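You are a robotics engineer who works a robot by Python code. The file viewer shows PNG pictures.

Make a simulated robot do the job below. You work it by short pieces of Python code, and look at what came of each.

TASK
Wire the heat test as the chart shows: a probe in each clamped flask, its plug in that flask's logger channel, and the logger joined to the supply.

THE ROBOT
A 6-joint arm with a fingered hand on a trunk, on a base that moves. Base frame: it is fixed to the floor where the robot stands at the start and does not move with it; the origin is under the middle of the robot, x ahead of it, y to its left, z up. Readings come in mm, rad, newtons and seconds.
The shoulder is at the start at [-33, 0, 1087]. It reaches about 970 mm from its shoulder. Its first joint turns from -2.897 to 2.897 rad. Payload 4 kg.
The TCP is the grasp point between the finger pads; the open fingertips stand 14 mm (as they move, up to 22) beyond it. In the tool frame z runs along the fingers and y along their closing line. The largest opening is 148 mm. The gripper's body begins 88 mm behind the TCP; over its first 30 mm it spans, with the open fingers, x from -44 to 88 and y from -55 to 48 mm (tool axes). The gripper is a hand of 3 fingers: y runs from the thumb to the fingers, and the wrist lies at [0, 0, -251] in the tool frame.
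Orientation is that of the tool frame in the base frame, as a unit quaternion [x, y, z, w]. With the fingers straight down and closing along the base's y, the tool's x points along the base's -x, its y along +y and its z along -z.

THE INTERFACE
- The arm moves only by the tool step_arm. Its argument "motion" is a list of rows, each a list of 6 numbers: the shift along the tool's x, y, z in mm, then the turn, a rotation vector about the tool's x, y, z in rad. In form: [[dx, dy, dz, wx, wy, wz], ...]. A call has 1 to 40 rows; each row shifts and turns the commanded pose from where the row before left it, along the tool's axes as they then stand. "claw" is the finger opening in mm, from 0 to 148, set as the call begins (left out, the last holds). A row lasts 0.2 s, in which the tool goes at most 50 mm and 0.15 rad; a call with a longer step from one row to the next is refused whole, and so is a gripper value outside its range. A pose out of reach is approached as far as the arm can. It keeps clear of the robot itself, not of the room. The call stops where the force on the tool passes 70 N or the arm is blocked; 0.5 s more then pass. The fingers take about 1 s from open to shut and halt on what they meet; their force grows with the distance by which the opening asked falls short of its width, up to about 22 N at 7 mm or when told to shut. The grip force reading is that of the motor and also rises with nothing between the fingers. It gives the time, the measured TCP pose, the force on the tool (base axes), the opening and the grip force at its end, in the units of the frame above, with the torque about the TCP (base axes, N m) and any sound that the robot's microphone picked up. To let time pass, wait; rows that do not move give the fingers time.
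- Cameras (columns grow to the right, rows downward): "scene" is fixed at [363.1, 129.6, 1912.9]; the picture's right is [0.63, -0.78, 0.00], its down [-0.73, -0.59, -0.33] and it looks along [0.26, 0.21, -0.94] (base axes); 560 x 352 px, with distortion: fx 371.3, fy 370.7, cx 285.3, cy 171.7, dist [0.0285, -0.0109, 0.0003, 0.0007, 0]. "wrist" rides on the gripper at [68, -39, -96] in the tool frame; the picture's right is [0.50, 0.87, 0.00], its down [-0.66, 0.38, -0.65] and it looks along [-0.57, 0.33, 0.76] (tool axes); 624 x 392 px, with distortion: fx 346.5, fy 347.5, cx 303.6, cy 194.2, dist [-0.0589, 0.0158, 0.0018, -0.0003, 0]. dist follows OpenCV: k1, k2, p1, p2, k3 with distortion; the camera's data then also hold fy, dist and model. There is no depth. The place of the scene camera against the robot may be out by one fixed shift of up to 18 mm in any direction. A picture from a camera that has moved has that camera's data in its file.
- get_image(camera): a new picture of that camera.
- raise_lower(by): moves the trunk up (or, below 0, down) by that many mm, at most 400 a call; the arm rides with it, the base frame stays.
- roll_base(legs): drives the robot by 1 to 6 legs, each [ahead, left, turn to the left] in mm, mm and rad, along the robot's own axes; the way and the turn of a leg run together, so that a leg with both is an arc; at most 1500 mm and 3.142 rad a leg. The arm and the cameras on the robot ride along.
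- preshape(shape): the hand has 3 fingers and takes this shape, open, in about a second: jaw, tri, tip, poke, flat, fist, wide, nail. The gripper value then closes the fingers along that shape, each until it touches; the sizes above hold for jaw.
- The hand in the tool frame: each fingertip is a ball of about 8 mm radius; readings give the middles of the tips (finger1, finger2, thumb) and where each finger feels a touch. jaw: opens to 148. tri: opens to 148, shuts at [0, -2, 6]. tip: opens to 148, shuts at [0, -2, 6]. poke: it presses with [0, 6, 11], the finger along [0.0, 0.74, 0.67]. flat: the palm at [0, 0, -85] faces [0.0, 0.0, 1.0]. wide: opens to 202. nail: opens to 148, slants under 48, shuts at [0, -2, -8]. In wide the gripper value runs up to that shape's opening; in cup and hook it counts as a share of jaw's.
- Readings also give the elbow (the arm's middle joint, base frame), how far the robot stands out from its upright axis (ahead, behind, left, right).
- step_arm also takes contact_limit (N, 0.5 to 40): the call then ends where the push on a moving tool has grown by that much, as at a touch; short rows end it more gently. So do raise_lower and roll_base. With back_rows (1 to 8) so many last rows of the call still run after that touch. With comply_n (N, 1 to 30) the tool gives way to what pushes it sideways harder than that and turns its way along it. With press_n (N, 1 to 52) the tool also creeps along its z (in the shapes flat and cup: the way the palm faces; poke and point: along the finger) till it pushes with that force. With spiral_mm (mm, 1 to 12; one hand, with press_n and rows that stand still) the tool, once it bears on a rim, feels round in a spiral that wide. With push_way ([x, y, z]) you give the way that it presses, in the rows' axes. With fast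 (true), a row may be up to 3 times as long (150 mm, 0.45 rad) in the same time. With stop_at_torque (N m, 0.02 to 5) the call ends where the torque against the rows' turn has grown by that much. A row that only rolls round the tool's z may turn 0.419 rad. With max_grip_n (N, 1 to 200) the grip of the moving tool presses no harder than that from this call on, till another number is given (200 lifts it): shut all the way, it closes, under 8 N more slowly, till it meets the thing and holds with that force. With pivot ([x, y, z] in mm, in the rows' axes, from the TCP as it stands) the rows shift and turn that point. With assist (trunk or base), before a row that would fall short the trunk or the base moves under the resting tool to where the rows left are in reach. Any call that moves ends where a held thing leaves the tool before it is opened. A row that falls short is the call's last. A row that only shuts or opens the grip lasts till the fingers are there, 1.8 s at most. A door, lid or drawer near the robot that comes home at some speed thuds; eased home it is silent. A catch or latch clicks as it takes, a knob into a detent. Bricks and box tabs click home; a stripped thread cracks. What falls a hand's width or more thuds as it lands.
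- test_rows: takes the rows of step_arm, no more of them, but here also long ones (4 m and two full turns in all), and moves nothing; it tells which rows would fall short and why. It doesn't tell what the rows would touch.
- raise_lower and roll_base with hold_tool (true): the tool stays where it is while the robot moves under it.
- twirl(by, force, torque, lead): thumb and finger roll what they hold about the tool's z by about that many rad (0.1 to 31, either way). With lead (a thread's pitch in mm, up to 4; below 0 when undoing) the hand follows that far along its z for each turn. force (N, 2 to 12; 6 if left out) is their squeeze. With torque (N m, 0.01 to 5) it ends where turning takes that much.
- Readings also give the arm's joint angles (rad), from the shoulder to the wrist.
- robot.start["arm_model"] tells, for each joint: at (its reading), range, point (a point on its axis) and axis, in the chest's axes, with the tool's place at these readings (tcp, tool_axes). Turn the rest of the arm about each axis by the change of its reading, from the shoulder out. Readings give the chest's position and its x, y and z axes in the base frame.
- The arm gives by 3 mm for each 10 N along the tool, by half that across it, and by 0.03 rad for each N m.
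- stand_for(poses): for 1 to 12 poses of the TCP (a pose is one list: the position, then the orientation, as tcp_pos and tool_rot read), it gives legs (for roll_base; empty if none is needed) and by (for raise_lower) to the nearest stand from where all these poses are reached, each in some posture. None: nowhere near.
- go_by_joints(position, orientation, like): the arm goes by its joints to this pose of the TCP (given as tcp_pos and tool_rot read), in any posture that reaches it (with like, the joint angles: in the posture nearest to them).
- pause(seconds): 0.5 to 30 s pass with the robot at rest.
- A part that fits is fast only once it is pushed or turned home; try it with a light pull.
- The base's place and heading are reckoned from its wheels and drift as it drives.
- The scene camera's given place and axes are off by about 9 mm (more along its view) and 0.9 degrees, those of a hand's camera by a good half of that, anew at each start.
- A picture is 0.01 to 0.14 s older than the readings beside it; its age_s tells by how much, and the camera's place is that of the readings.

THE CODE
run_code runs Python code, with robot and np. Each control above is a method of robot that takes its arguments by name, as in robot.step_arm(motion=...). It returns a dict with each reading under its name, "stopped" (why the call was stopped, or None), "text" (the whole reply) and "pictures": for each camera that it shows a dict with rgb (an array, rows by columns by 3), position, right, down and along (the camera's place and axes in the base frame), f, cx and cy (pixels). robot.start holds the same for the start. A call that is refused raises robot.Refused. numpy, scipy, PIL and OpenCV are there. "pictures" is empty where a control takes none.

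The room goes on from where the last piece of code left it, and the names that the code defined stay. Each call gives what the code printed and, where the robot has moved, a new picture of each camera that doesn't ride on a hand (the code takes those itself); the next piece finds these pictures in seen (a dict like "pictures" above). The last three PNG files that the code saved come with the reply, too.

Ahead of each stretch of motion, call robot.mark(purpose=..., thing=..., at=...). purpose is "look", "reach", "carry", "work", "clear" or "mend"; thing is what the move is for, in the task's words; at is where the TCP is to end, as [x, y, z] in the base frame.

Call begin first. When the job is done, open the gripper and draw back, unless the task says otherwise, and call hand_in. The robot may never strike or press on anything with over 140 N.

Request:
begin()

```text
The code runs in /workdir/runs/start0.
time_s: 0.0
tcp_pos: [397.6, -43.4, 1094.6]
tool_rot: [0.0, 1.0, 0.001, 0.0]
force: [-0.3, -1.0, -0.4]
torque: [0.0, 0.03, -0.03]
finger_gap: 147.7
gripper_force: 0.2
shape: jaw
fingertips: [[71.1, 40.9, 5.9], [-71.2, 41.9, 6.1], [-0.6, -81.3, 6.4]]
joint angles: [0.112, 0.007, 0.0, 1.819, 0.019, 1.155, -1.689]
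elbow: [66.8, -5.6, 1448.4]
trunk travel left (down, up): [-239.0, 78.0]
robot x, y, heading: [-0.3, 1.0, -0.004]
stands out: [479.0, 297.0, 385.0, 260.0]
chest position: [-62.2, 0.7, 1091.3]
chest axes: [[0.9869, 0.0, -0.1611], [0.0, 1.0, 0.0], [0.1611, 0.0, 0.9869]]
at 0 s; pictures: scene
```

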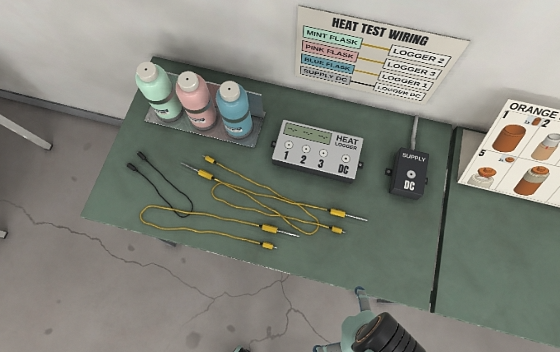

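```python
import numpy as np, cv2
from PIL import Image
print({k:v for k,v in robot.start.items() if k not in('pictures',)})
p=robot.get_image(camera='scene')
print(p.keys())
pc=p['pictures']['scene']
print({k:v for k,v in pc.items() if k!='rgb'})
Image.fromarray(pc['rgb']).resize((560*3,352*3),Image.LANCZOS).save('s0.png')
w=robot.get_image(camera='wrist')['pictures']['wrist']
print({k:v for k,v in w.items() if k!='rgb'})
Image.fromarray(w['rgb']).resize((624*2,392*2),Image.LANCZOS).save('w0.png')
```

```text
{'stopped': None, 'text': 'time_s: 0.0\ntcp_pos: [397.6, -43.4, 1094.6]\ntool_rot: [0.0, 1.0, 0.001, 0.0]\nforce: [-0.3, -1.0, -0.4]\ntorque: [0.0, 0.03, -0.03]\nfinger_gap: 147.7\ngripper_force: 0.2\nshape: jaw\nfingertips: [[71.1, 40.9, 5.9], [-71.2, 41.9, 6.1], [-0.6, -81.3, 6.4]]\njoint angles: [0.112, 0.007, 0.0, 1.819, 0.019, 1.155, -1.689]\nelbow: [66.8, -5.6, 1448.4]\ntrunk travel left (down, up): [-239.0, 78.0]\nrobot x, y, heading: [-0.3, 1.0, -0.004]\nstands out: [479.0, 297.0, 385.0, 260.0]\nchest position: [-62.2, 0.7, 1091.3]\nchest axes: [[0.9869, 0.0, -0.1611], [0.0, 1.0, 0.0], [0.1611, 0.0, 0.9869]]', 'time_s': 0.0, 'tcp_pos': [397.6, -43.4, 1094.6], 'tool_rot': [0.0, 1.0, 0.001, 0.0], 'force': [-0.3, -1.0, -0.4], 'torque': [0.0, 0.03, -0.03], 'finger_gap': 147.7, 'gripper_force': 0.2, 'shape': 'jaw', 'fingertips': [[71.1, 40.9, 5.9], [-71.2, 41.9, 6.1], [-0.6, -81.3, 6.4]], 'joint angles': [0.112, 0.007, 0.0, 1.819, 0.019, 1.155, -1.689], 'elbow': [66.8, -5.6, 1448.4], 'trunk travel left (down, up)': [-239.0, 78.0], 'robot x, y, heading': [-0.3, 1.0, -0.004], 'stands out': [479.0, 297.0, 385.0, 260.0], 'chest position': [-62.2, 0.7, 1091.3], 'chest axes': [[0.9869, 0.0, -0.1611], [0.0, 1.0, 0.0], [0.1611, 0.0, 0.9869]], 'arm_model': {'at': [0.11257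, 0.00681, 0.0, 1.81881, 0.0199, 1.15506, -1.68983], 'range': [[-2.86234, 2.86234], [-1.46608, 2.05949], [0.0, 0.0], [0.03491, 2.56563], [-2.86234, 2.86234], [-2.00713, 2.00713], [-3.00197, 3.00197]], 'point': [[30.0, 0.0, -167.5], [30.0, 0.0, 0.0], [30.8, -0.1, 112.3], [70.3, -4.6, 374.1], [186.2, -17.7, 383.0], [412.1, -43.2, 323.8], [423.4, -43.2, 254.7]], 'axis': [[0.0, 0.0, -1.0], [0.1123, 0.9937, 0.0], [0.0, 0.0, 0.0], [0.1123, 0.9937, 0.0], [0.9616, -0.1087, -0.2521], [0.1173, 0.9929, 0.0192], [0.1614, 0.0, -0.9869]], 'slides': [False, False, False, False, False, False, False], 'tcp': [452.6, -43.2, 76.4], 'tool_axes': [[-0.9869, 0.0, -0.1614], [0.0, 1.0, 0.0], [0.1614, 0.0, -0.9869]]}}
dict_keys(['stopped', 'text', 'taken', 'pictures'])
{'position': array([ 363.1,  129.6, 1912.9]), 'right': array([ 0.6309, -0.7758,  0.    ]), 'down': array([-0.7317, -0.595 , -0.3326]), 'along': array([ 0.258 ,  0.2098, -0.9431]), 'f': 371.3, 'cx': 285.3, 'cy': 171.7, 'fy': 370.7, 'dist': array([ 0.0285, -0.0109,  0.0003,  0.0007,  0.    ]), 'model': 'radial', 'age_s': 0.045}
{'position': array([ 329.3,  -81.1, 1191.4]), 'right': array([-4.999e-01,  8.660e-01,  3.000e-04]), 'down': array([0.6554, 0.3781, 0.6538]), 'along': array([ 0.5662,  0.327 , -0.7567]), 'f': 346.5, 'cx': 303.6, 'cy': 194.2, 'fy': 347.5, 'dist': array([-0.0589,  0.0158,  0.0018, -0.0003,  0.    ]), 'model': 'radial', 'age_s': 0.019}
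at 0 s; pictures: s0.png, w0.png
```

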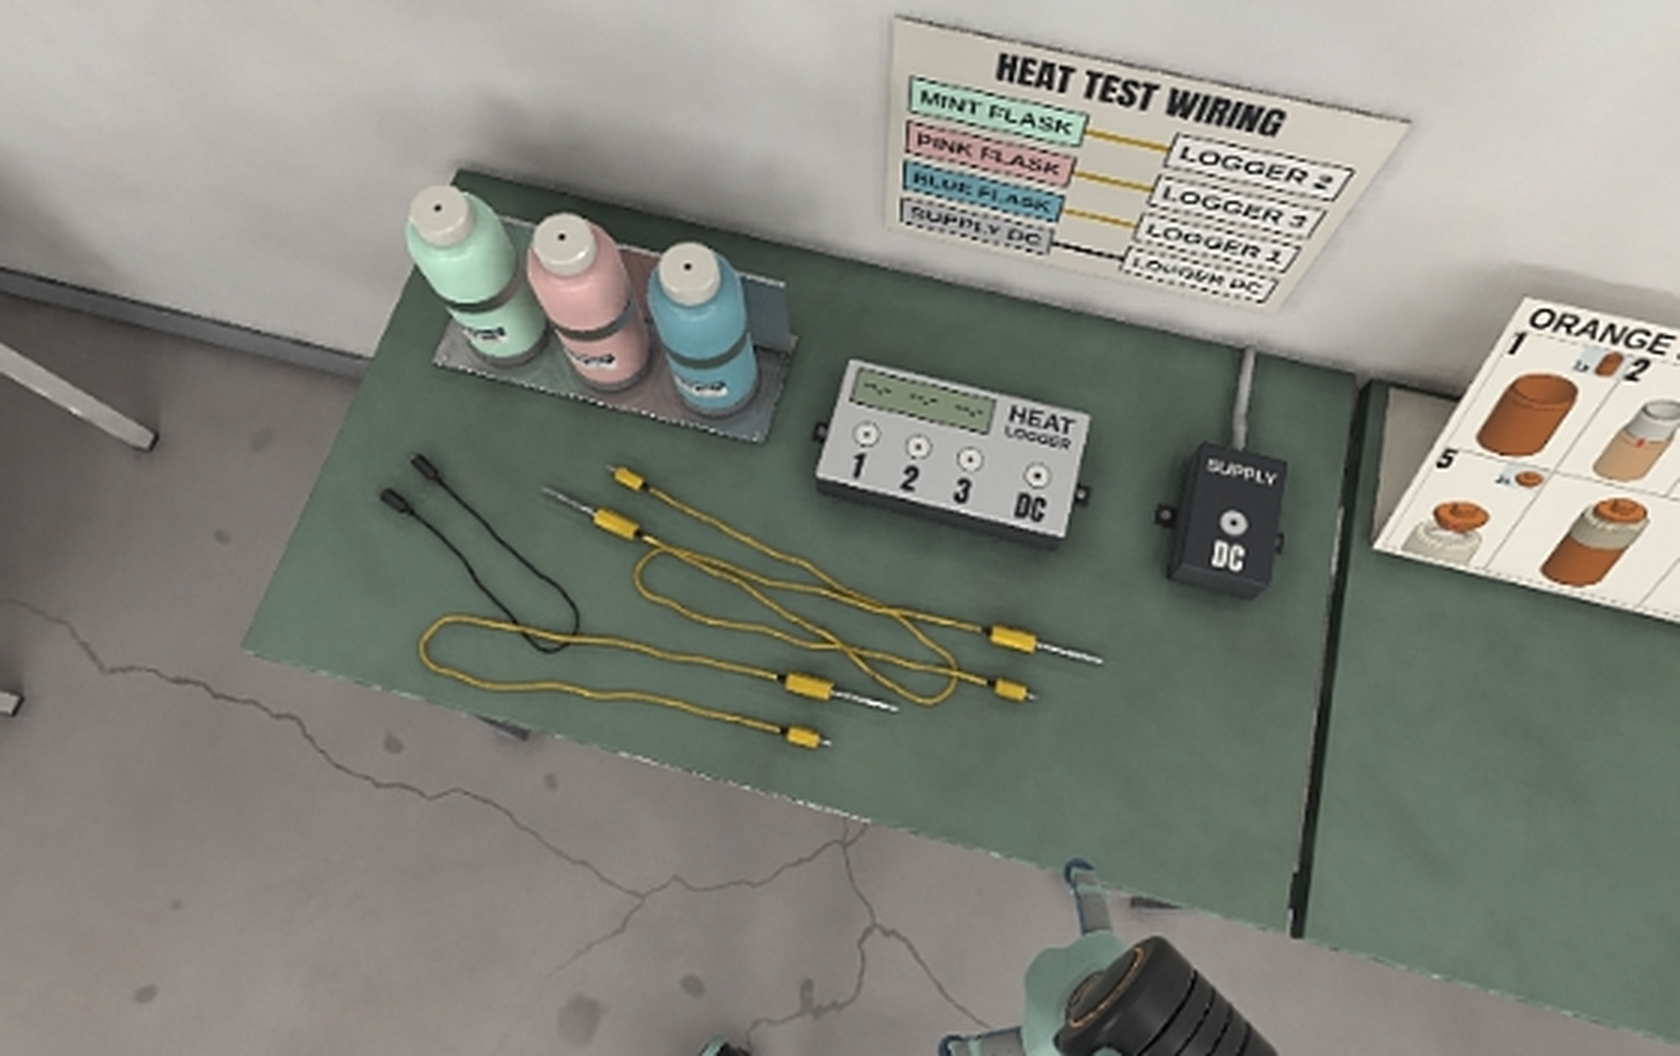

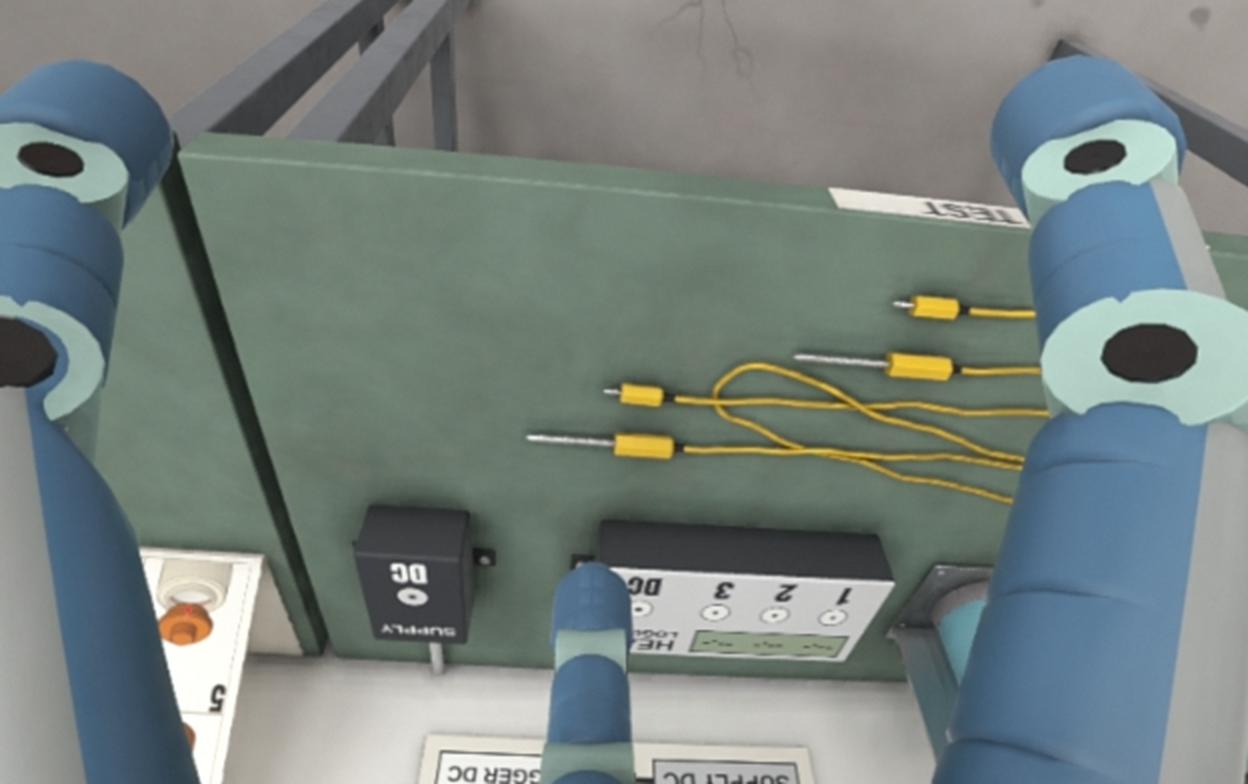

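```python
from scipy.spatial.transform import Rotation as Rot
def grab(cam,n=8):
    acc=None
    for i in range(n):
        c=robot.get_image(camera=cam)['pictures'][cam]
        acc=c['rgb'].astype(float) if acc is None else acc+c['rgb']
    c=dict(c); c['rgb']=np.clip(acc/n,0,255).round().astype(np.uint8); c['f64']=acc/n
    return c
def KD(c): return np.array([[c['f'],0,c['cx']],[0,c['fy'],c['cy']],[0,0,1.]]),np.array(c['dist'],float)
def Rc(c):
    M=np.array([c['right'],c['down'],c['along']]).T
    u,s,vt=np.linalg.svd(M); return u@vt
def ray(c,uv):
    K,D=KD(c); n=cv2.undistortPoints(np.array([[uv]],float),K,D)[0,0]
    d=Rc(c)@np.array([n[0],n[1],1]); return np.array(c['position'],float),d/np.linalg.norm(d)
def onz(c,uv,z):
    o,d=ray(c,uv); return o+d*(z-o[2])/d[2]
def proj(c,P):
    K,D=KD(c); P=np.atleast_2d(np.array(P,float)); q=(P-c['position'])@Rc(c)
    return cv2.projectPoints(q,np.zeros(3),np.zeros(3),K,D)[0][:,0,:].squeeze()
def tri(obs):
    A=np.zeros((3,3));b=np.zeros(3);rs=[ray(c,uv) for c,uv in obs]
    for o,d in rs:
        M=np.eye(3)-np.outer(d,d);A+=M;b+=M@o
    P=np.linalg.solve(A,b)
    return P,[np.linalg.norm(np.cross(P-o,d)) for o,d in rs]
def crop(c,x0,y0,x1,y1,s,name,grid=10,pts=None,gain=1.0):
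    im=c['rgb'] if isinstance(c,dict) else c
    a=cv2.resize(np.ascontiguousarray(im[y0:y1,x0:x1]),None,fx=s,fy=s,interpolation=cv2.INTER_CUBIC)
    a=np.clip(a.astype(float)*gain,0,255).astype(np.uint8)
    if grid:
        for x in range((x0//grid+1)*grid,x1,grid):
            X=int((x-x0+.5)*s); cv2.line(a,(X,0),(X,8),(255,0,0),1); cv2.putText(a,str(x),(X-12,20),0,0.35,(255,0,0),1)
        for y in range((y0//grid+1)*grid,y1,grid):
            Y=int((y-y0+.5)*s); cv2.line(a,(0,Y),(8,Y),(255,0,0),1); cv2.putText(a,str(y),(10,Y+4),0,0.35,(255,0,0),1)
    if pts is not None:
        for p in np.atleast_2d(pts):
            cv2.drawMarker(a,(int((p[0]-x0+.5)*s),int((p[1]-y0+.5)*s)),(255,0,255),cv2.MARKER_CROSS,9,1)
    Image.fromarray(a).save(name)
S0=grab('scene',16); W0=grab('wrist',16)
crop(S0,170,140,380,260,7,'a.png')
crop(S0,290,0,480,110,7,'b.png')
crop(W0,160,130,540,340,4,'c.png',grid=20)
```

```text
at 0 s; pictures: a.png, b.png, c.png
```

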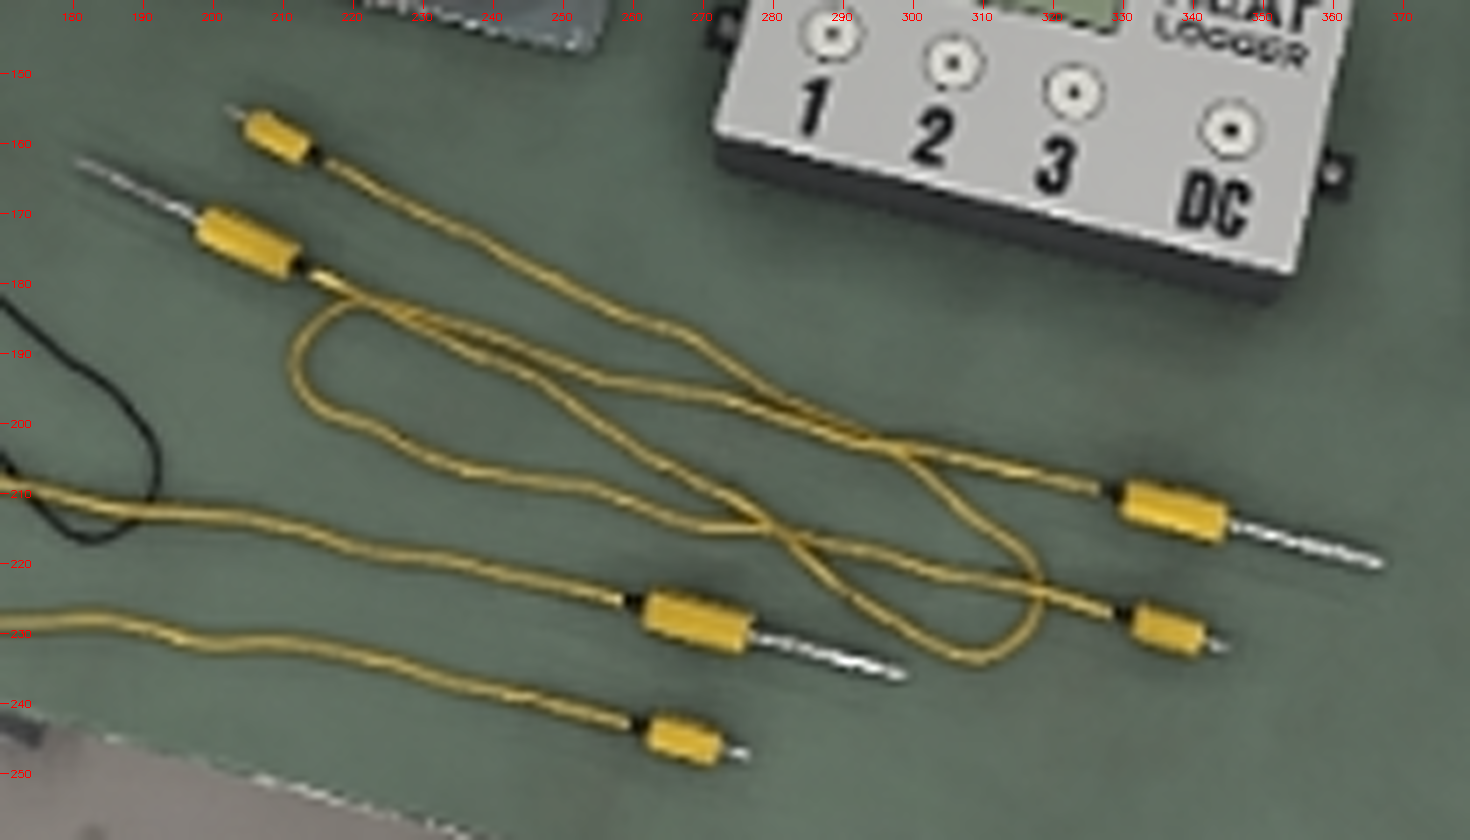

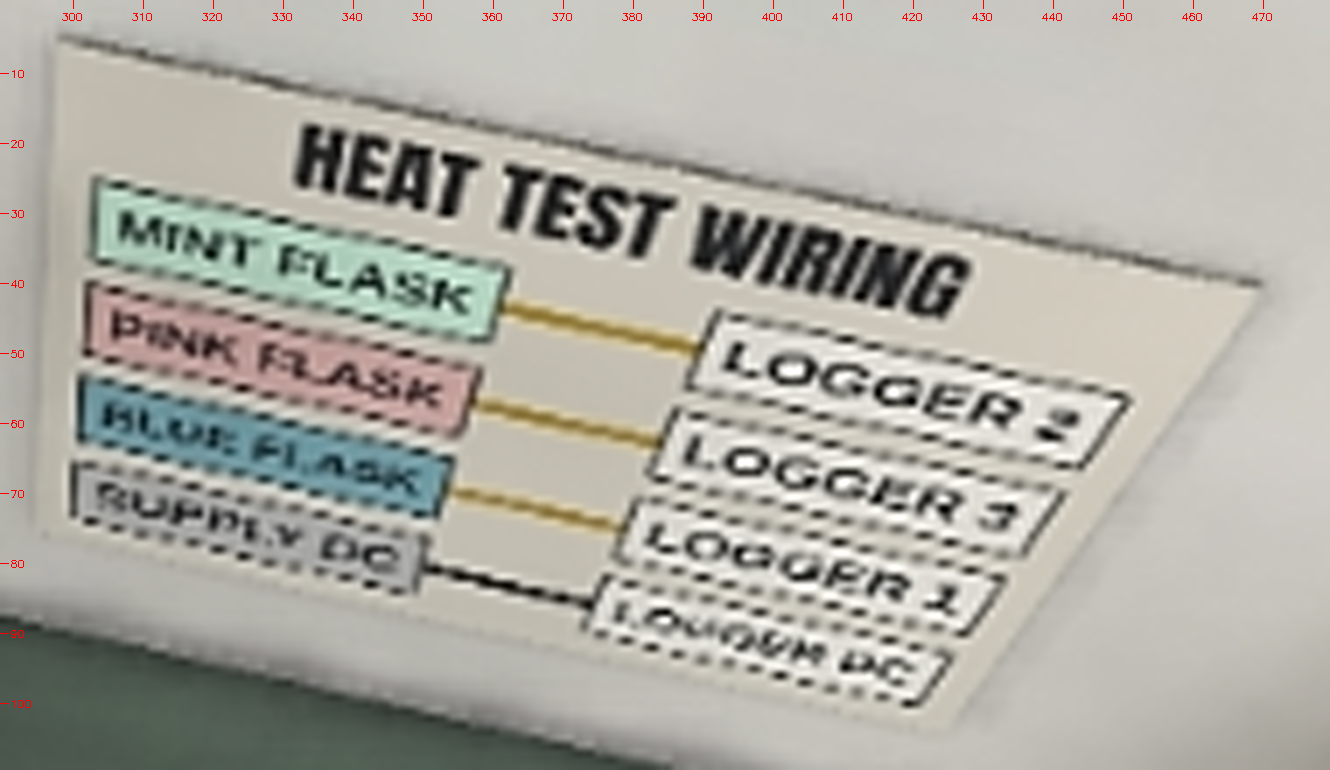

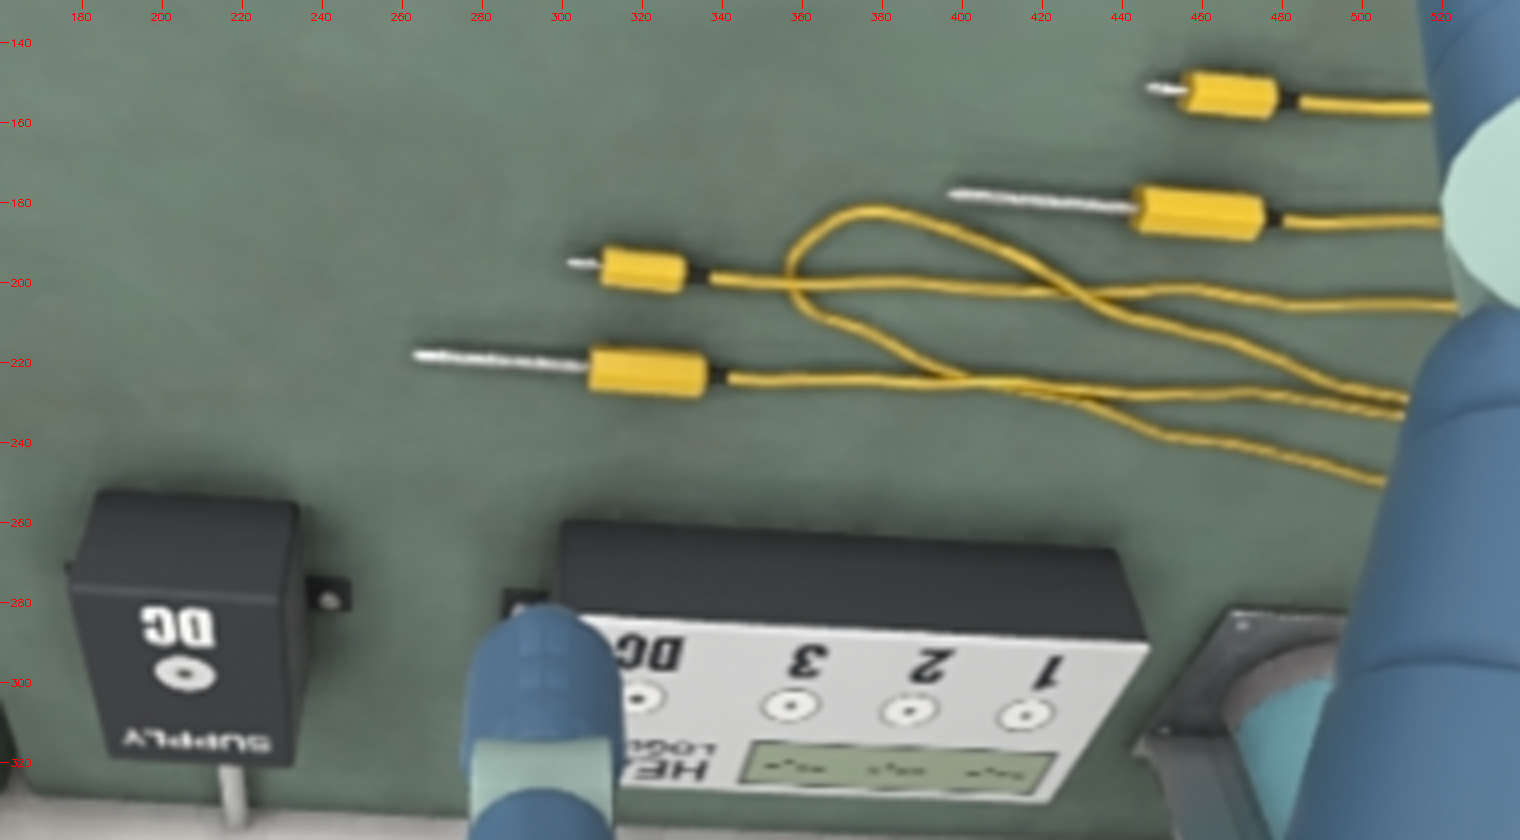

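```python
def s_a(X,Y): return (170+X/7-.5,140+Y/7-.5)
def w_c(X,Y): return (160+X/4-.5,130+Y/4-.5)
pairs={'L1':(s_a(832,33),w_c(1026,715)),'L2':(s_a(953,62),w_c(909,711)),'L3':(s_a(1074,91),w_c(790,705)),'LDC':(s_a(1231,130),w_c(637,698)),
'SDC':((1233.5/3-.5,523/3-.5),w_c(185,673)),
'Ctip':(s_a(1384,564),w_c(413,355)),'Cprobe':(s_a(1174,512),w_c(648,372)),'Cplug':(s_a(1168,631),w_c(643,270)),'Cplugtip':(s_a(1229,648),w_c(567,262)),
'Atip':(s_a(906,676),w_c(948,193)),'Aprobe':(s_a(697,622),w_c(1199,213)),'Aplug':(s_a(684,740),w_c(1230,95)),'Aplugtip':(s_a(750,755),w_c(1146,87)),
'logcorner':(s_a(714,131),w_c(1149,645))}
for k,(a,b) in pairs.items():
    P,e=tri([(S0,a),(W0,b)]); print(k,P.round(1),np.round(e,1))
crop(S0,120,50,280,160,8,'a.png')
crop(S0,110,140,220,240,9,'b.png')
crop(S0,260,105,440,210,8,'c.png')
```

```text
L1 [743.3 419.5 826.1] [5.4 5.4]
L2 [767.5 366.8 826.3] [6.7 6.7]
L3 [791.8 314.5 825.5] [8. 8.]
LDC [820.9 246.7 826.7] [9.3 9.3]
SDC [902.5  54.8 830.9] [13.2 13.2]
Ctip [718.8  75.9 770.1] [10.9 10.9]
Cprobe [678.7 165.5 769.6] [8.2 8.2]
Cplug [635.3 136.1 762.6] [8. 8.]
Cplugtip [647.4 109.  761. ] [9.6 9.6]
Atip [544.5 217.5 760.3] [4.3 4.3]
Aprobe [501.  305.5 766.7] [1.1 1.1]
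Aplug [457.2 277.7 761. ] [0.1 0.1]
Aplugtip [471.8 251.3 756. ] [1. 1.]
logcorner [672.7 432.1 823.3] [4.5 4.5]
at 0 s; pictures: a.png, b.png, c.png
```

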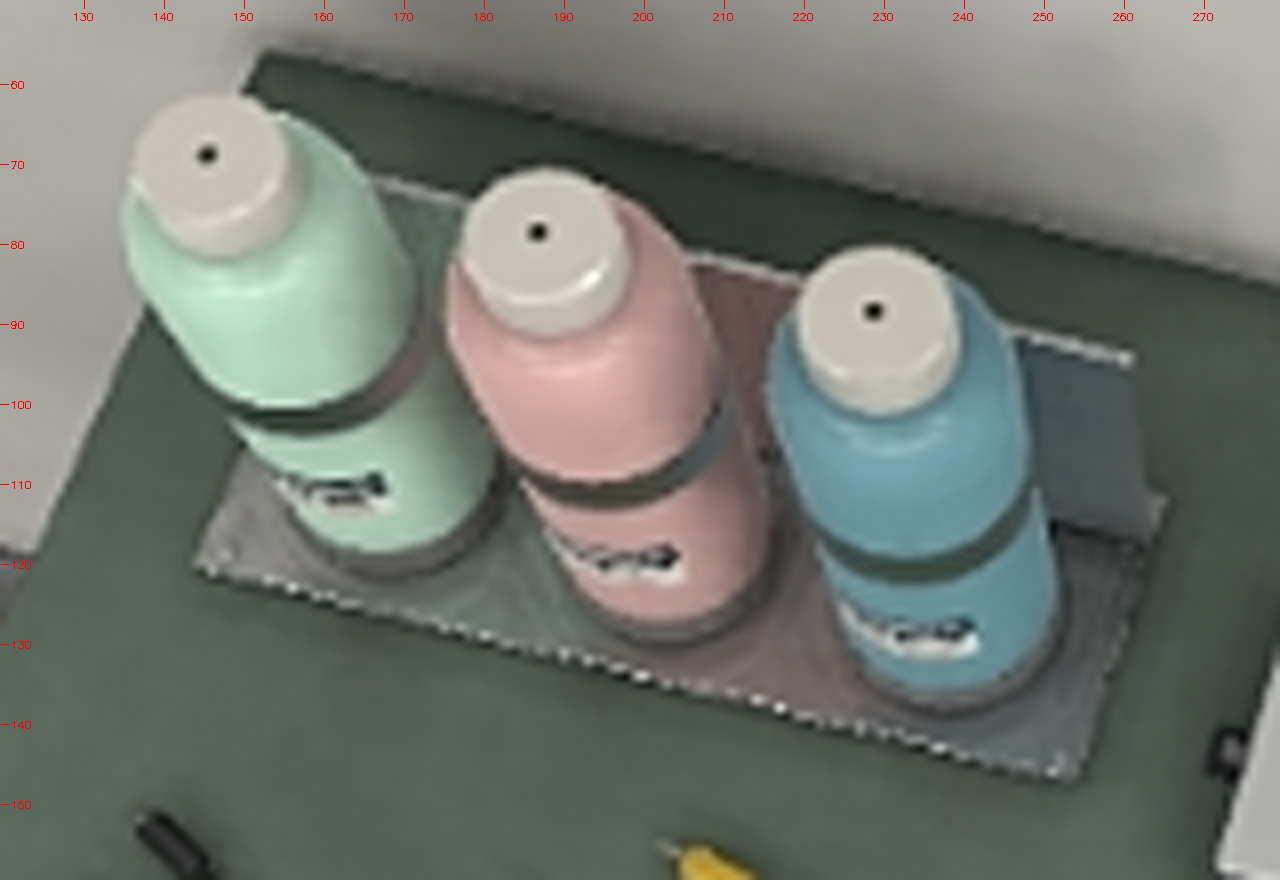

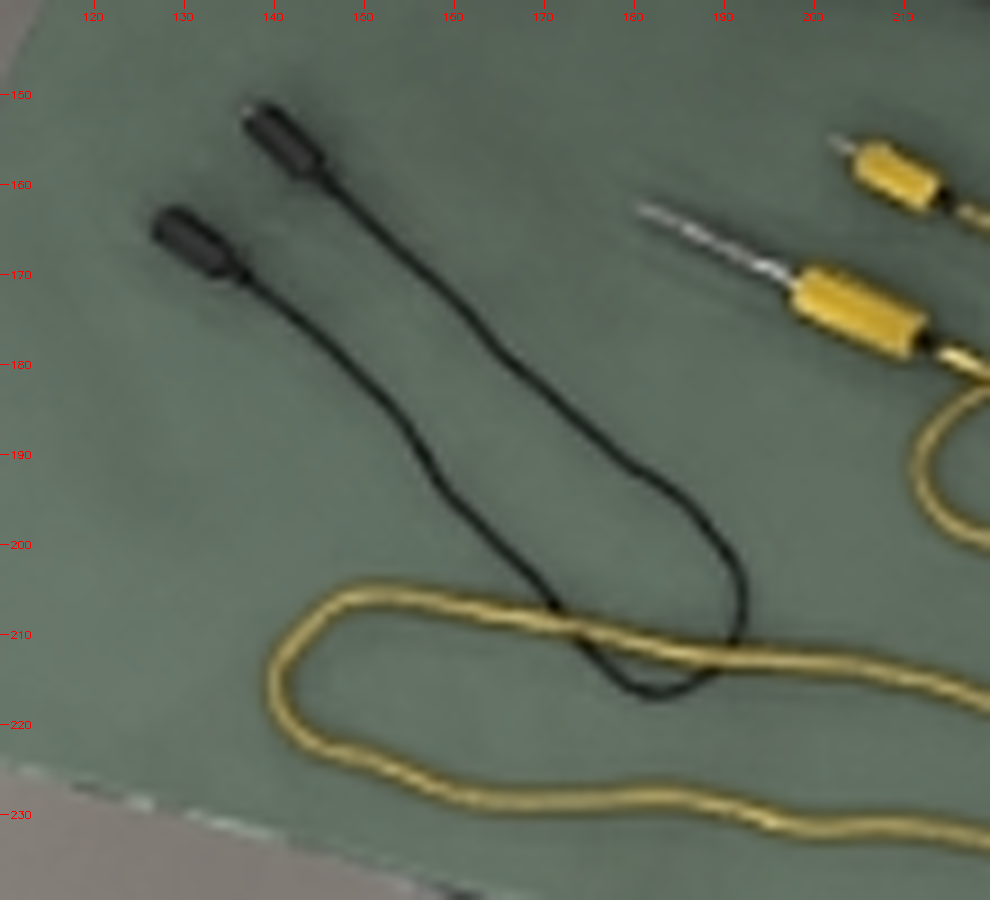

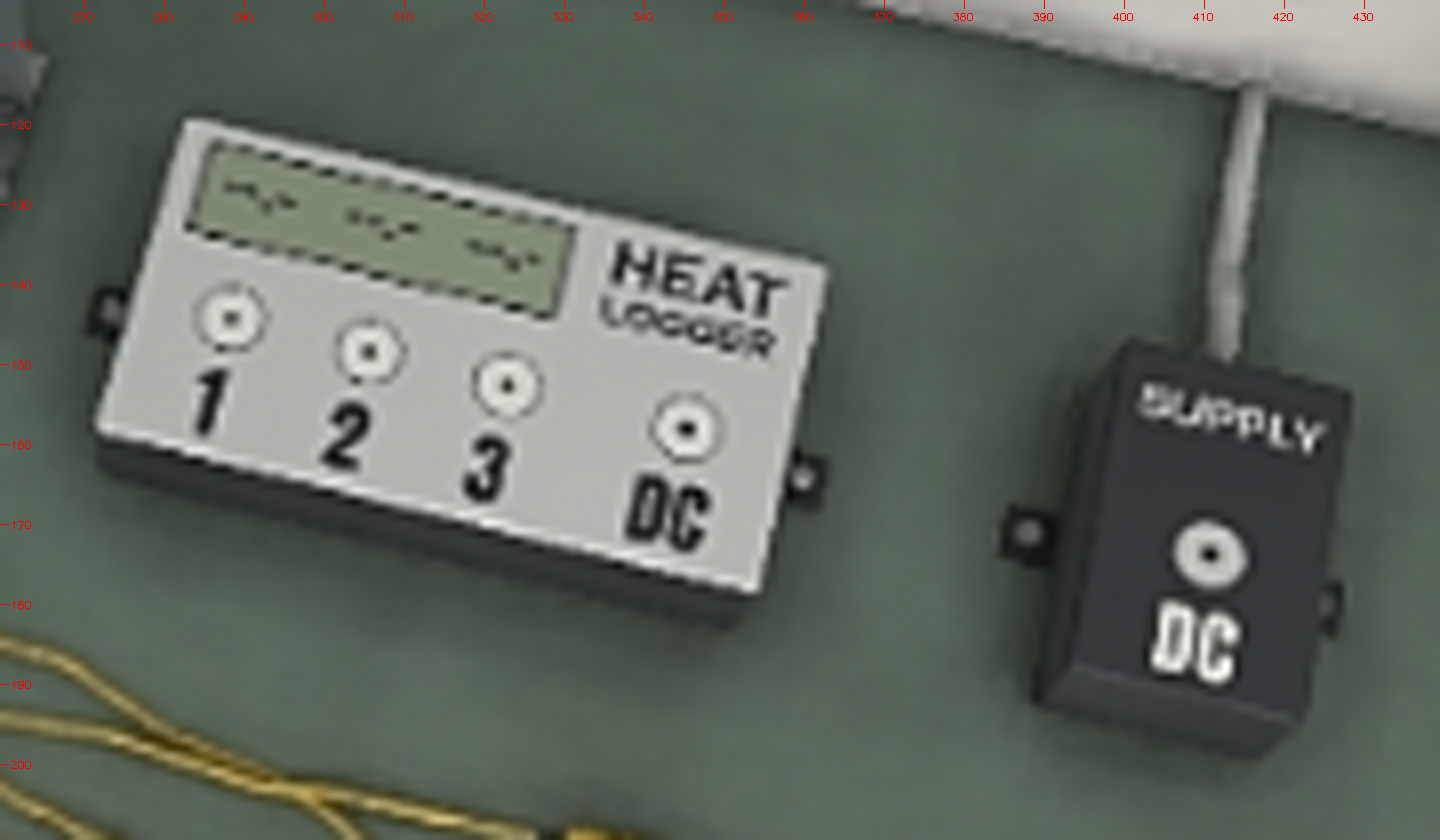

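```python
ZT=752
def topdown(c,z,xr=(150,1100),yr=(-150,1100),s=1.0):
    xs=np.arange(xr[1],xr[0],-1/s); ys=np.arange(yr[1],yr[0],-1/s)
    X,Y=np.meshgrid(xs,ys,indexing='ij'); P=np.stack([X,Y,np.full_like(X,z)],-1).reshape(-1,3)
    q=(P-c['position'])@Rc(c); x=q[:,0]/q[:,2]; y=q[:,1]/q[:,2]; k=c['dist']; r2=x*x+y*y
    f=1+k[0]*r2+k[1]*r2*r2
    u=c['f']*(x*f+2*k[2]*x*y+k[3]*(r2+2*x*x))+c['cx']; v=c['fy']*(y*f+k[2]*(r2+2*y*y)+2*k[3]*x*y)+c['cy']
    u[(q[:,2]<=0)|(r2>2)]=-10
    a=cv2.remap(c['rgb'],u.reshape(X.shape).astype(np.float32),v.reshape(X.shape).astype(np.float32),cv2.INTER_CUBIC)
    st=100 if s<2 else 20
    for x in range((xr[0]//st+1)*st,xr[1],st):
        r=int((xr[1]-x)*s); cv2.line(a,(0,r),(12,r),(255,0,0),1); cv2.putText(a,str(x),(14,r+4),0,.4,(255,0,0),1)
        for y in range((yr[0]//st+1)*st,yr[1],st): cv2.circle(a,(int((yr[1]-y)*s),r),1,(255,0,0),-1)
    for y in range((yr[0]//st+1)*st,yr[1],st):
        r=int((yr[1]-y)*s); cv2.putText(a,str(y),(r-12,14),0,.4,(255,0,0),1)
    return a
Image.fromarray(topdown(S0,ZT+5)).save('a.png')
def s_f(X,Y): return (120+X/8-.5,50+Y/8-.5)
holes={'mint':s_f(207,154),'pink':s_f(538,232),'blue':s_f(873,311)}
for k,v in holes.items():
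    print(k,[onz(S0,v,z).round(0) for z in (950,1000,1030,1060)])
for n,v in [('plateFL',s_f(197,568)),('plateFR',s_f(1078,778)),('plateBR',s_f(1167,500)),('bluefront',s_f(940,716)),('blueright',s_f(1062,600)),('pinkfront',s_f(665,648)),('mintfront',s_f(385,580))]: print(n,onz(S0,v,ZT+4).round(0))
for n,v in [('FL',(243/3,652/3)),('BL',(458/3,170/3)),('BR',(1358/3,376/3)),('FR',(1290/3,935/3))]: print(n,onz(S0,v,ZT).round(0))
def s_b(X,Y): return (110+X/9-.5,140+Y/9-.5)
for n,v in [('K1',s_b(283,138)),('K1f',s_b(255,112)),('K1b',s_b(320,170)),('K2',s_b(195,243)),('K2f',s_b(160,220)),('K2b',s_b(232,268)),('Bprobe',s_b(858,313)),('Btip',s_b(638,206)),('Bplug',s_b(897,178)),('Bplugtip',s_b(830,140))]: print(n,onz(S0,v,ZT+9).round(0))
for k,(a,b) in pairs.items(): print(k,onz(S0,a,ZT+9).round(0),onz(W0,b,ZT+9).round(0))
```

```text
mint [array([616., 882., 950.]), array([ 603.,  843., 1000.]), array([ 595.,  820., 1030.]), array([ 587.,  796., 1060.])]
pink [array([670., 762., 950.]), array([ 655.,  729., 1000.]), array([ 645.,  709., 1030.]), array([ 635.,  689., 1060.])]
blue [array([725., 641., 950.]), array([ 706.,  615., 1000.]), array([ 695.,  599., 1030.]), array([ 683.,  583., 1060.])]
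plateFL [517. 885. 756.]
plateFR [683. 525. 756.]
plateBR [808. 581. 756.]
bluefront [668. 589. 756.]
blueright [742. 585. 756.]
pinkfront [617. 702. 756.]
mintfront [564. 818. 756.]
FL [155. 792. 752.]
BL [ 722. 1054.  752.]
BR [1176.   48.  752.]
FR [ 611. -210.  752.]
K1 [421. 797. 761.]
K1f [422. 812. 761.]
K1b [421. 777. 761.]
K2 [372. 791. 761.]
K2f [370. 808. 761.]
K2b [374. 774. 761.]
Bprobe [505. 585. 761.]
Btip [484. 676. 761.]
Bplug [553. 610. 761.]
Bplugtip [548. 640. 761.]
L1 [761. 440. 761.] [823. 506. 761.]
L2 [786. 385. 761.] [853. 443. 761.]
L3 [811. 331. 761.] [882. 379. 761.]
LDC [842. 261. 761.] [919. 299. 761.]
SDC [931.  63. 761.] [1024.   68.  761.]
Ctip [715.  85. 761.] [735.  71. 761.]
Cprobe [675. 172. 761.] [693. 165. 761.]
Cplug [630. 142. 761.] [643. 132. 761.]
Cplugtip [641. 116. 761.] [655. 102. 761.]
Atip [541. 220. 761.] [548. 215. 761.]
Aprobe [501. 307. 761.] [504. 310. 761.]
Aplug [457. 278. 761.] [457. 278. 761.]
Aplugtip [470. 251. 761.] [471. 247. 761.]
logcorner [686. 452. 761.] [736. 517. 761.]
at 0 s; pictures: a.png
```

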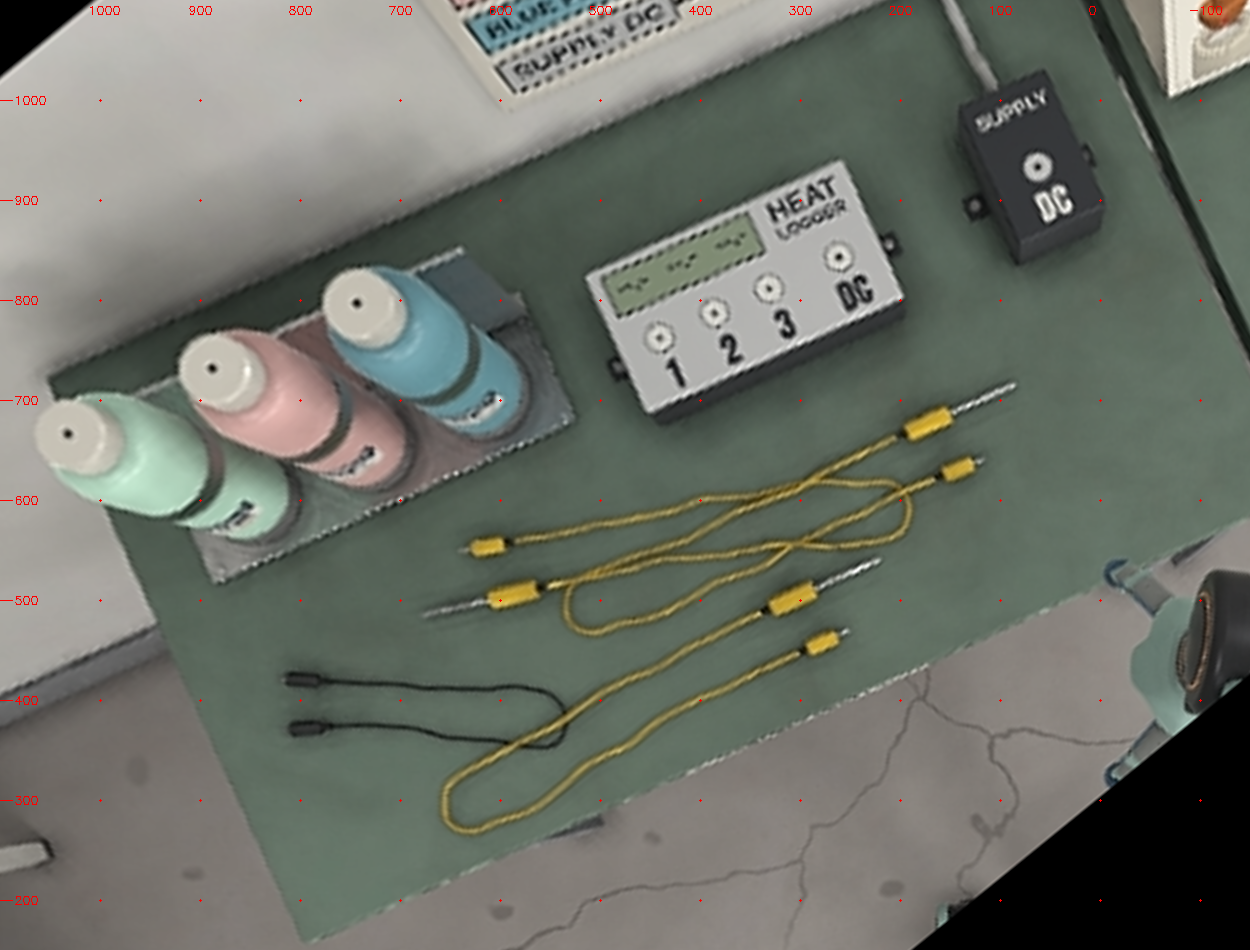

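```python
crop(S0,200,270,460,352,5,'a.png',gain=1.3)
crop(W0,0,0,624,392,2,'b.png',grid=50,gain=1.2)
for z in (50,150,300,500,800): print(z,onz(S0,(241,349),z).round(0))
for n,uv in [('legR',(1155/3,903/3)),('legL',(515/3,732/3))]: print(n,[onz(S0,uv,z).round(0) for z in (0,150)])
print('wrist legL foot',onz(W0,(1062/2,42/2),0).round(0))
ang=np.radians(24.45); U=np.array([np.cos(ang),np.sin(ang),0]); V=np.array([-np.sin(ang),np.cos(ang),0]); Z=np.array([0,0,1.])
def uvz(P): P=np.array(P,float); return np.array([P@U,P@V,P[2]])
def fromuv(u,v,z): return u*U+v*V+z*Z
def Rdown(yaw): 
    y=np.array([-np.sin(yaw),np.cos(yaw),0]); z=-Z; return np.array([np.cross(y,z),y,z]).T
def pose(p,R): return list(map(float,p))+list(map(float,Rot.from_matrix(R).as_quat()))
for nm,P in [('mint',fromuv(898,517,1100)),('blue',fromuv(898,267,1100)),('L2',fromuv(852,16,850)),('S',fromuv(845,-324,850))]:
    r=robot.stand_for(poses=[pose(P,Rdown(ang))]); print(nm,r['text'])
```

```text
50 [ 85. 162.  50.]
150 [100. 160. 150.]
300 [122. 158. 300.]
500 [152. 154. 500.]
800 [197. 149. 800.]
legR [array([ 675., -238.,    0.]), array([ 651., -209.,  150.])]
legL [array([217., 758.,   0.]), array([229., 709., 150.])]
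wrist legL foot [205. 703.   0.]
mint legs: [[225.0, 1050.0, 0.0]]
by: 0.0
blue legs: [[225.0, 375.0, 0.0], [0.0, 0.0, 0.262]]
by: 0.0
L2 legs: [[300.0, 75.0, 0.0]]
by: 0.0
S legs: [[375.0, 75.0, 0.0]]
by: -100.0
at 0 s; pictures: scene, a.png, b.png
```

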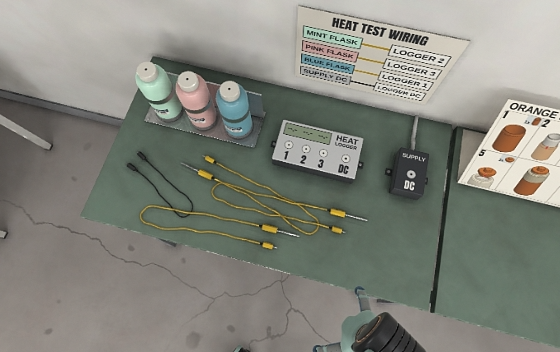

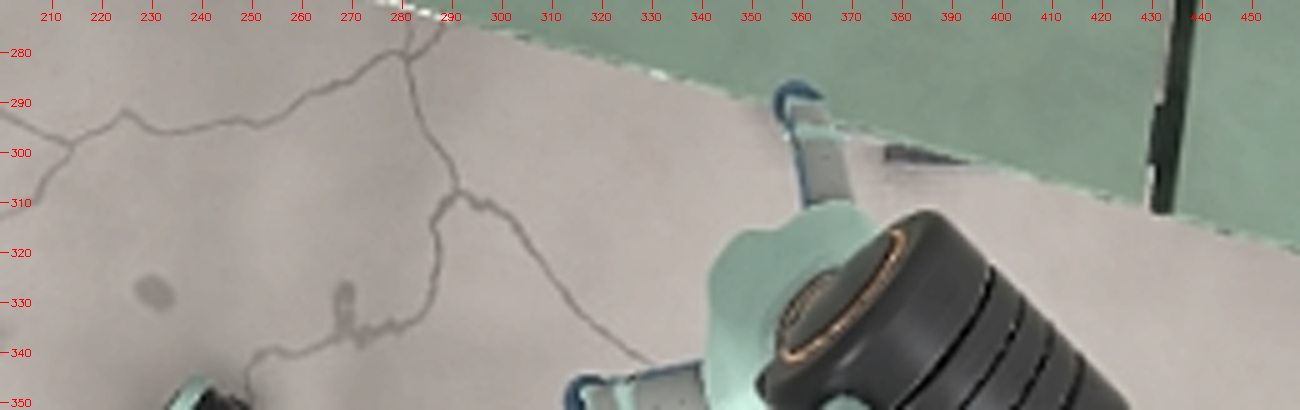

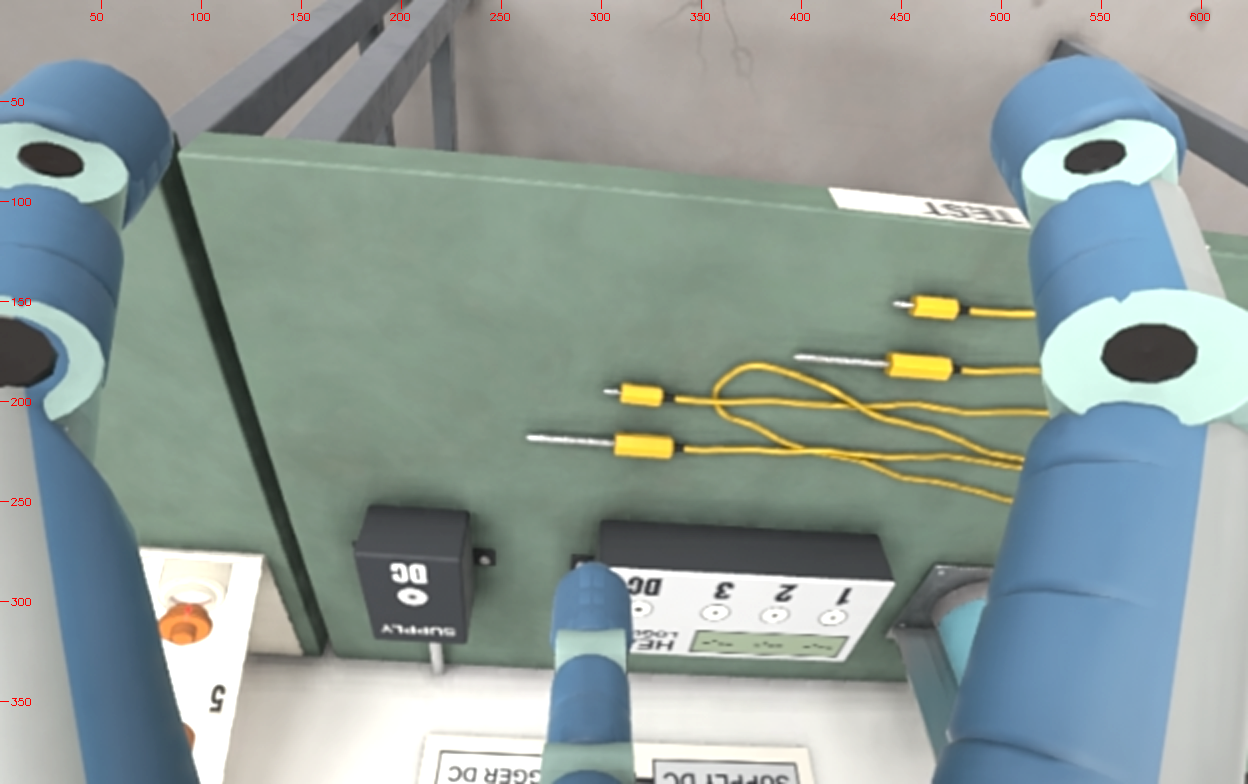

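```python
st=robot.start
def TR(r): return np.array(r['tcp_pos'],float),Rot.from_quat(r['tool_rot']).as_matrix()
p0,R0=TR(st)
CAMP=R0.T@(W0['position']-p0); CAMR=R0.T@Rc(W0); print(CAMP,CAMR.round(4))
tips=np.array(st['fingertips']); uv=proj(W0,tips@R0.T+p0); print(uv)
crop(W0,0,0,624,392,2,'b.png',grid=50,gain=1.2,pts=uv)
# knuckle centres: lie in finger's radial plane, offset by half width
def tool_ray(uv):
    K,D=KD(W0); n=cv2.undistortPoints(np.array([[uv]],float),K,D)[0,0]; d=CAMR@np.array([n[0],n[1],1]); return CAMP,d/np.linalg.norm(d)
er=np.array([.866,.5,0]); et=np.array([.5,-.866,0])
for uv_ in [(1095/2,157/2),(1150/2,352/2)]:
    o,d=tool_ray(uv_)
    for hw in (9,11):
        t=(hw-o@et)/(d@et); P=o+t*d; print('knuckle r,z',P@er,P[2])
am=st['arm_model']
AT=np.array(am['at']); PT=np.array(am['point']); AX=np.array(am['axis']); RG=np.array(am['range']); 
def fk(q):
    R=np.eye(3);t=np.zeros(3);pts=[]
    for i in range(7):
        pts.append(R@PT[i]+t)
        if i==2: continue
        a=AX[i]/np.linalg.norm(AX[i]); Ri=Rot.from_rotvec(a*(q[i]-AT[i])).as_matrix()
        t=t+R@(PT[i]-Ri@PT[i]); R=R@Ri
    return R@np.array(am['tcp'])+t,R@np.array(am['tool_axes']).T,np.array(pts)
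Cp=np.array(st['chest position']);CR=np.array(st['chest axes']).T
p,R,pts=fk(AT); print(CR@p+Cp,(CR@R).round(3),(pts@CR.T+Cp).round(0))
```

```text
[ 68.3        -37.50632479 -96.87520632] [[ 0.4999 -0.6554 -0.5661]
 [ 0.8661  0.3794  0.3255]
 [ 0.0015 -0.6531  0.7573]]
[[532.44704442  65.00359316]
 [302.05284793 297.07860791]
 [ 68.2587986   67.49920417]]
knuckle r,z 75.98792802523307 -16.127520852813618
knuckle r,z 74.75270346672391 -18.929777203800356
knuckle r,z 64.76001158895642 -47.82321829807287
knuckle r,z 63.914439067629466 -49.52551161054313
[ 396.77898  -42.5     1093.7853 ] [[-1.  0.  0.]
 [ 0.  1.  0.]
 [-0.  0. -1.]] [[-6.000e+01  1.000e+00  9.210e+02]
 [-3.300e+01  1.000e+00  1.086e+03]
 [-1.400e+01  1.000e+00  1.197e+03]
 [ 6.700e+01 -4.000e+00  1.449e+03]
 [ 1.830e+02 -1.700e+01  1.439e+03]
 [ 3.970e+02 -4.200e+01  1.344e+03]
 [ 3.970e+02 -4.200e+01  1.274e+03]]
at 0 s; pictures: b.png
```

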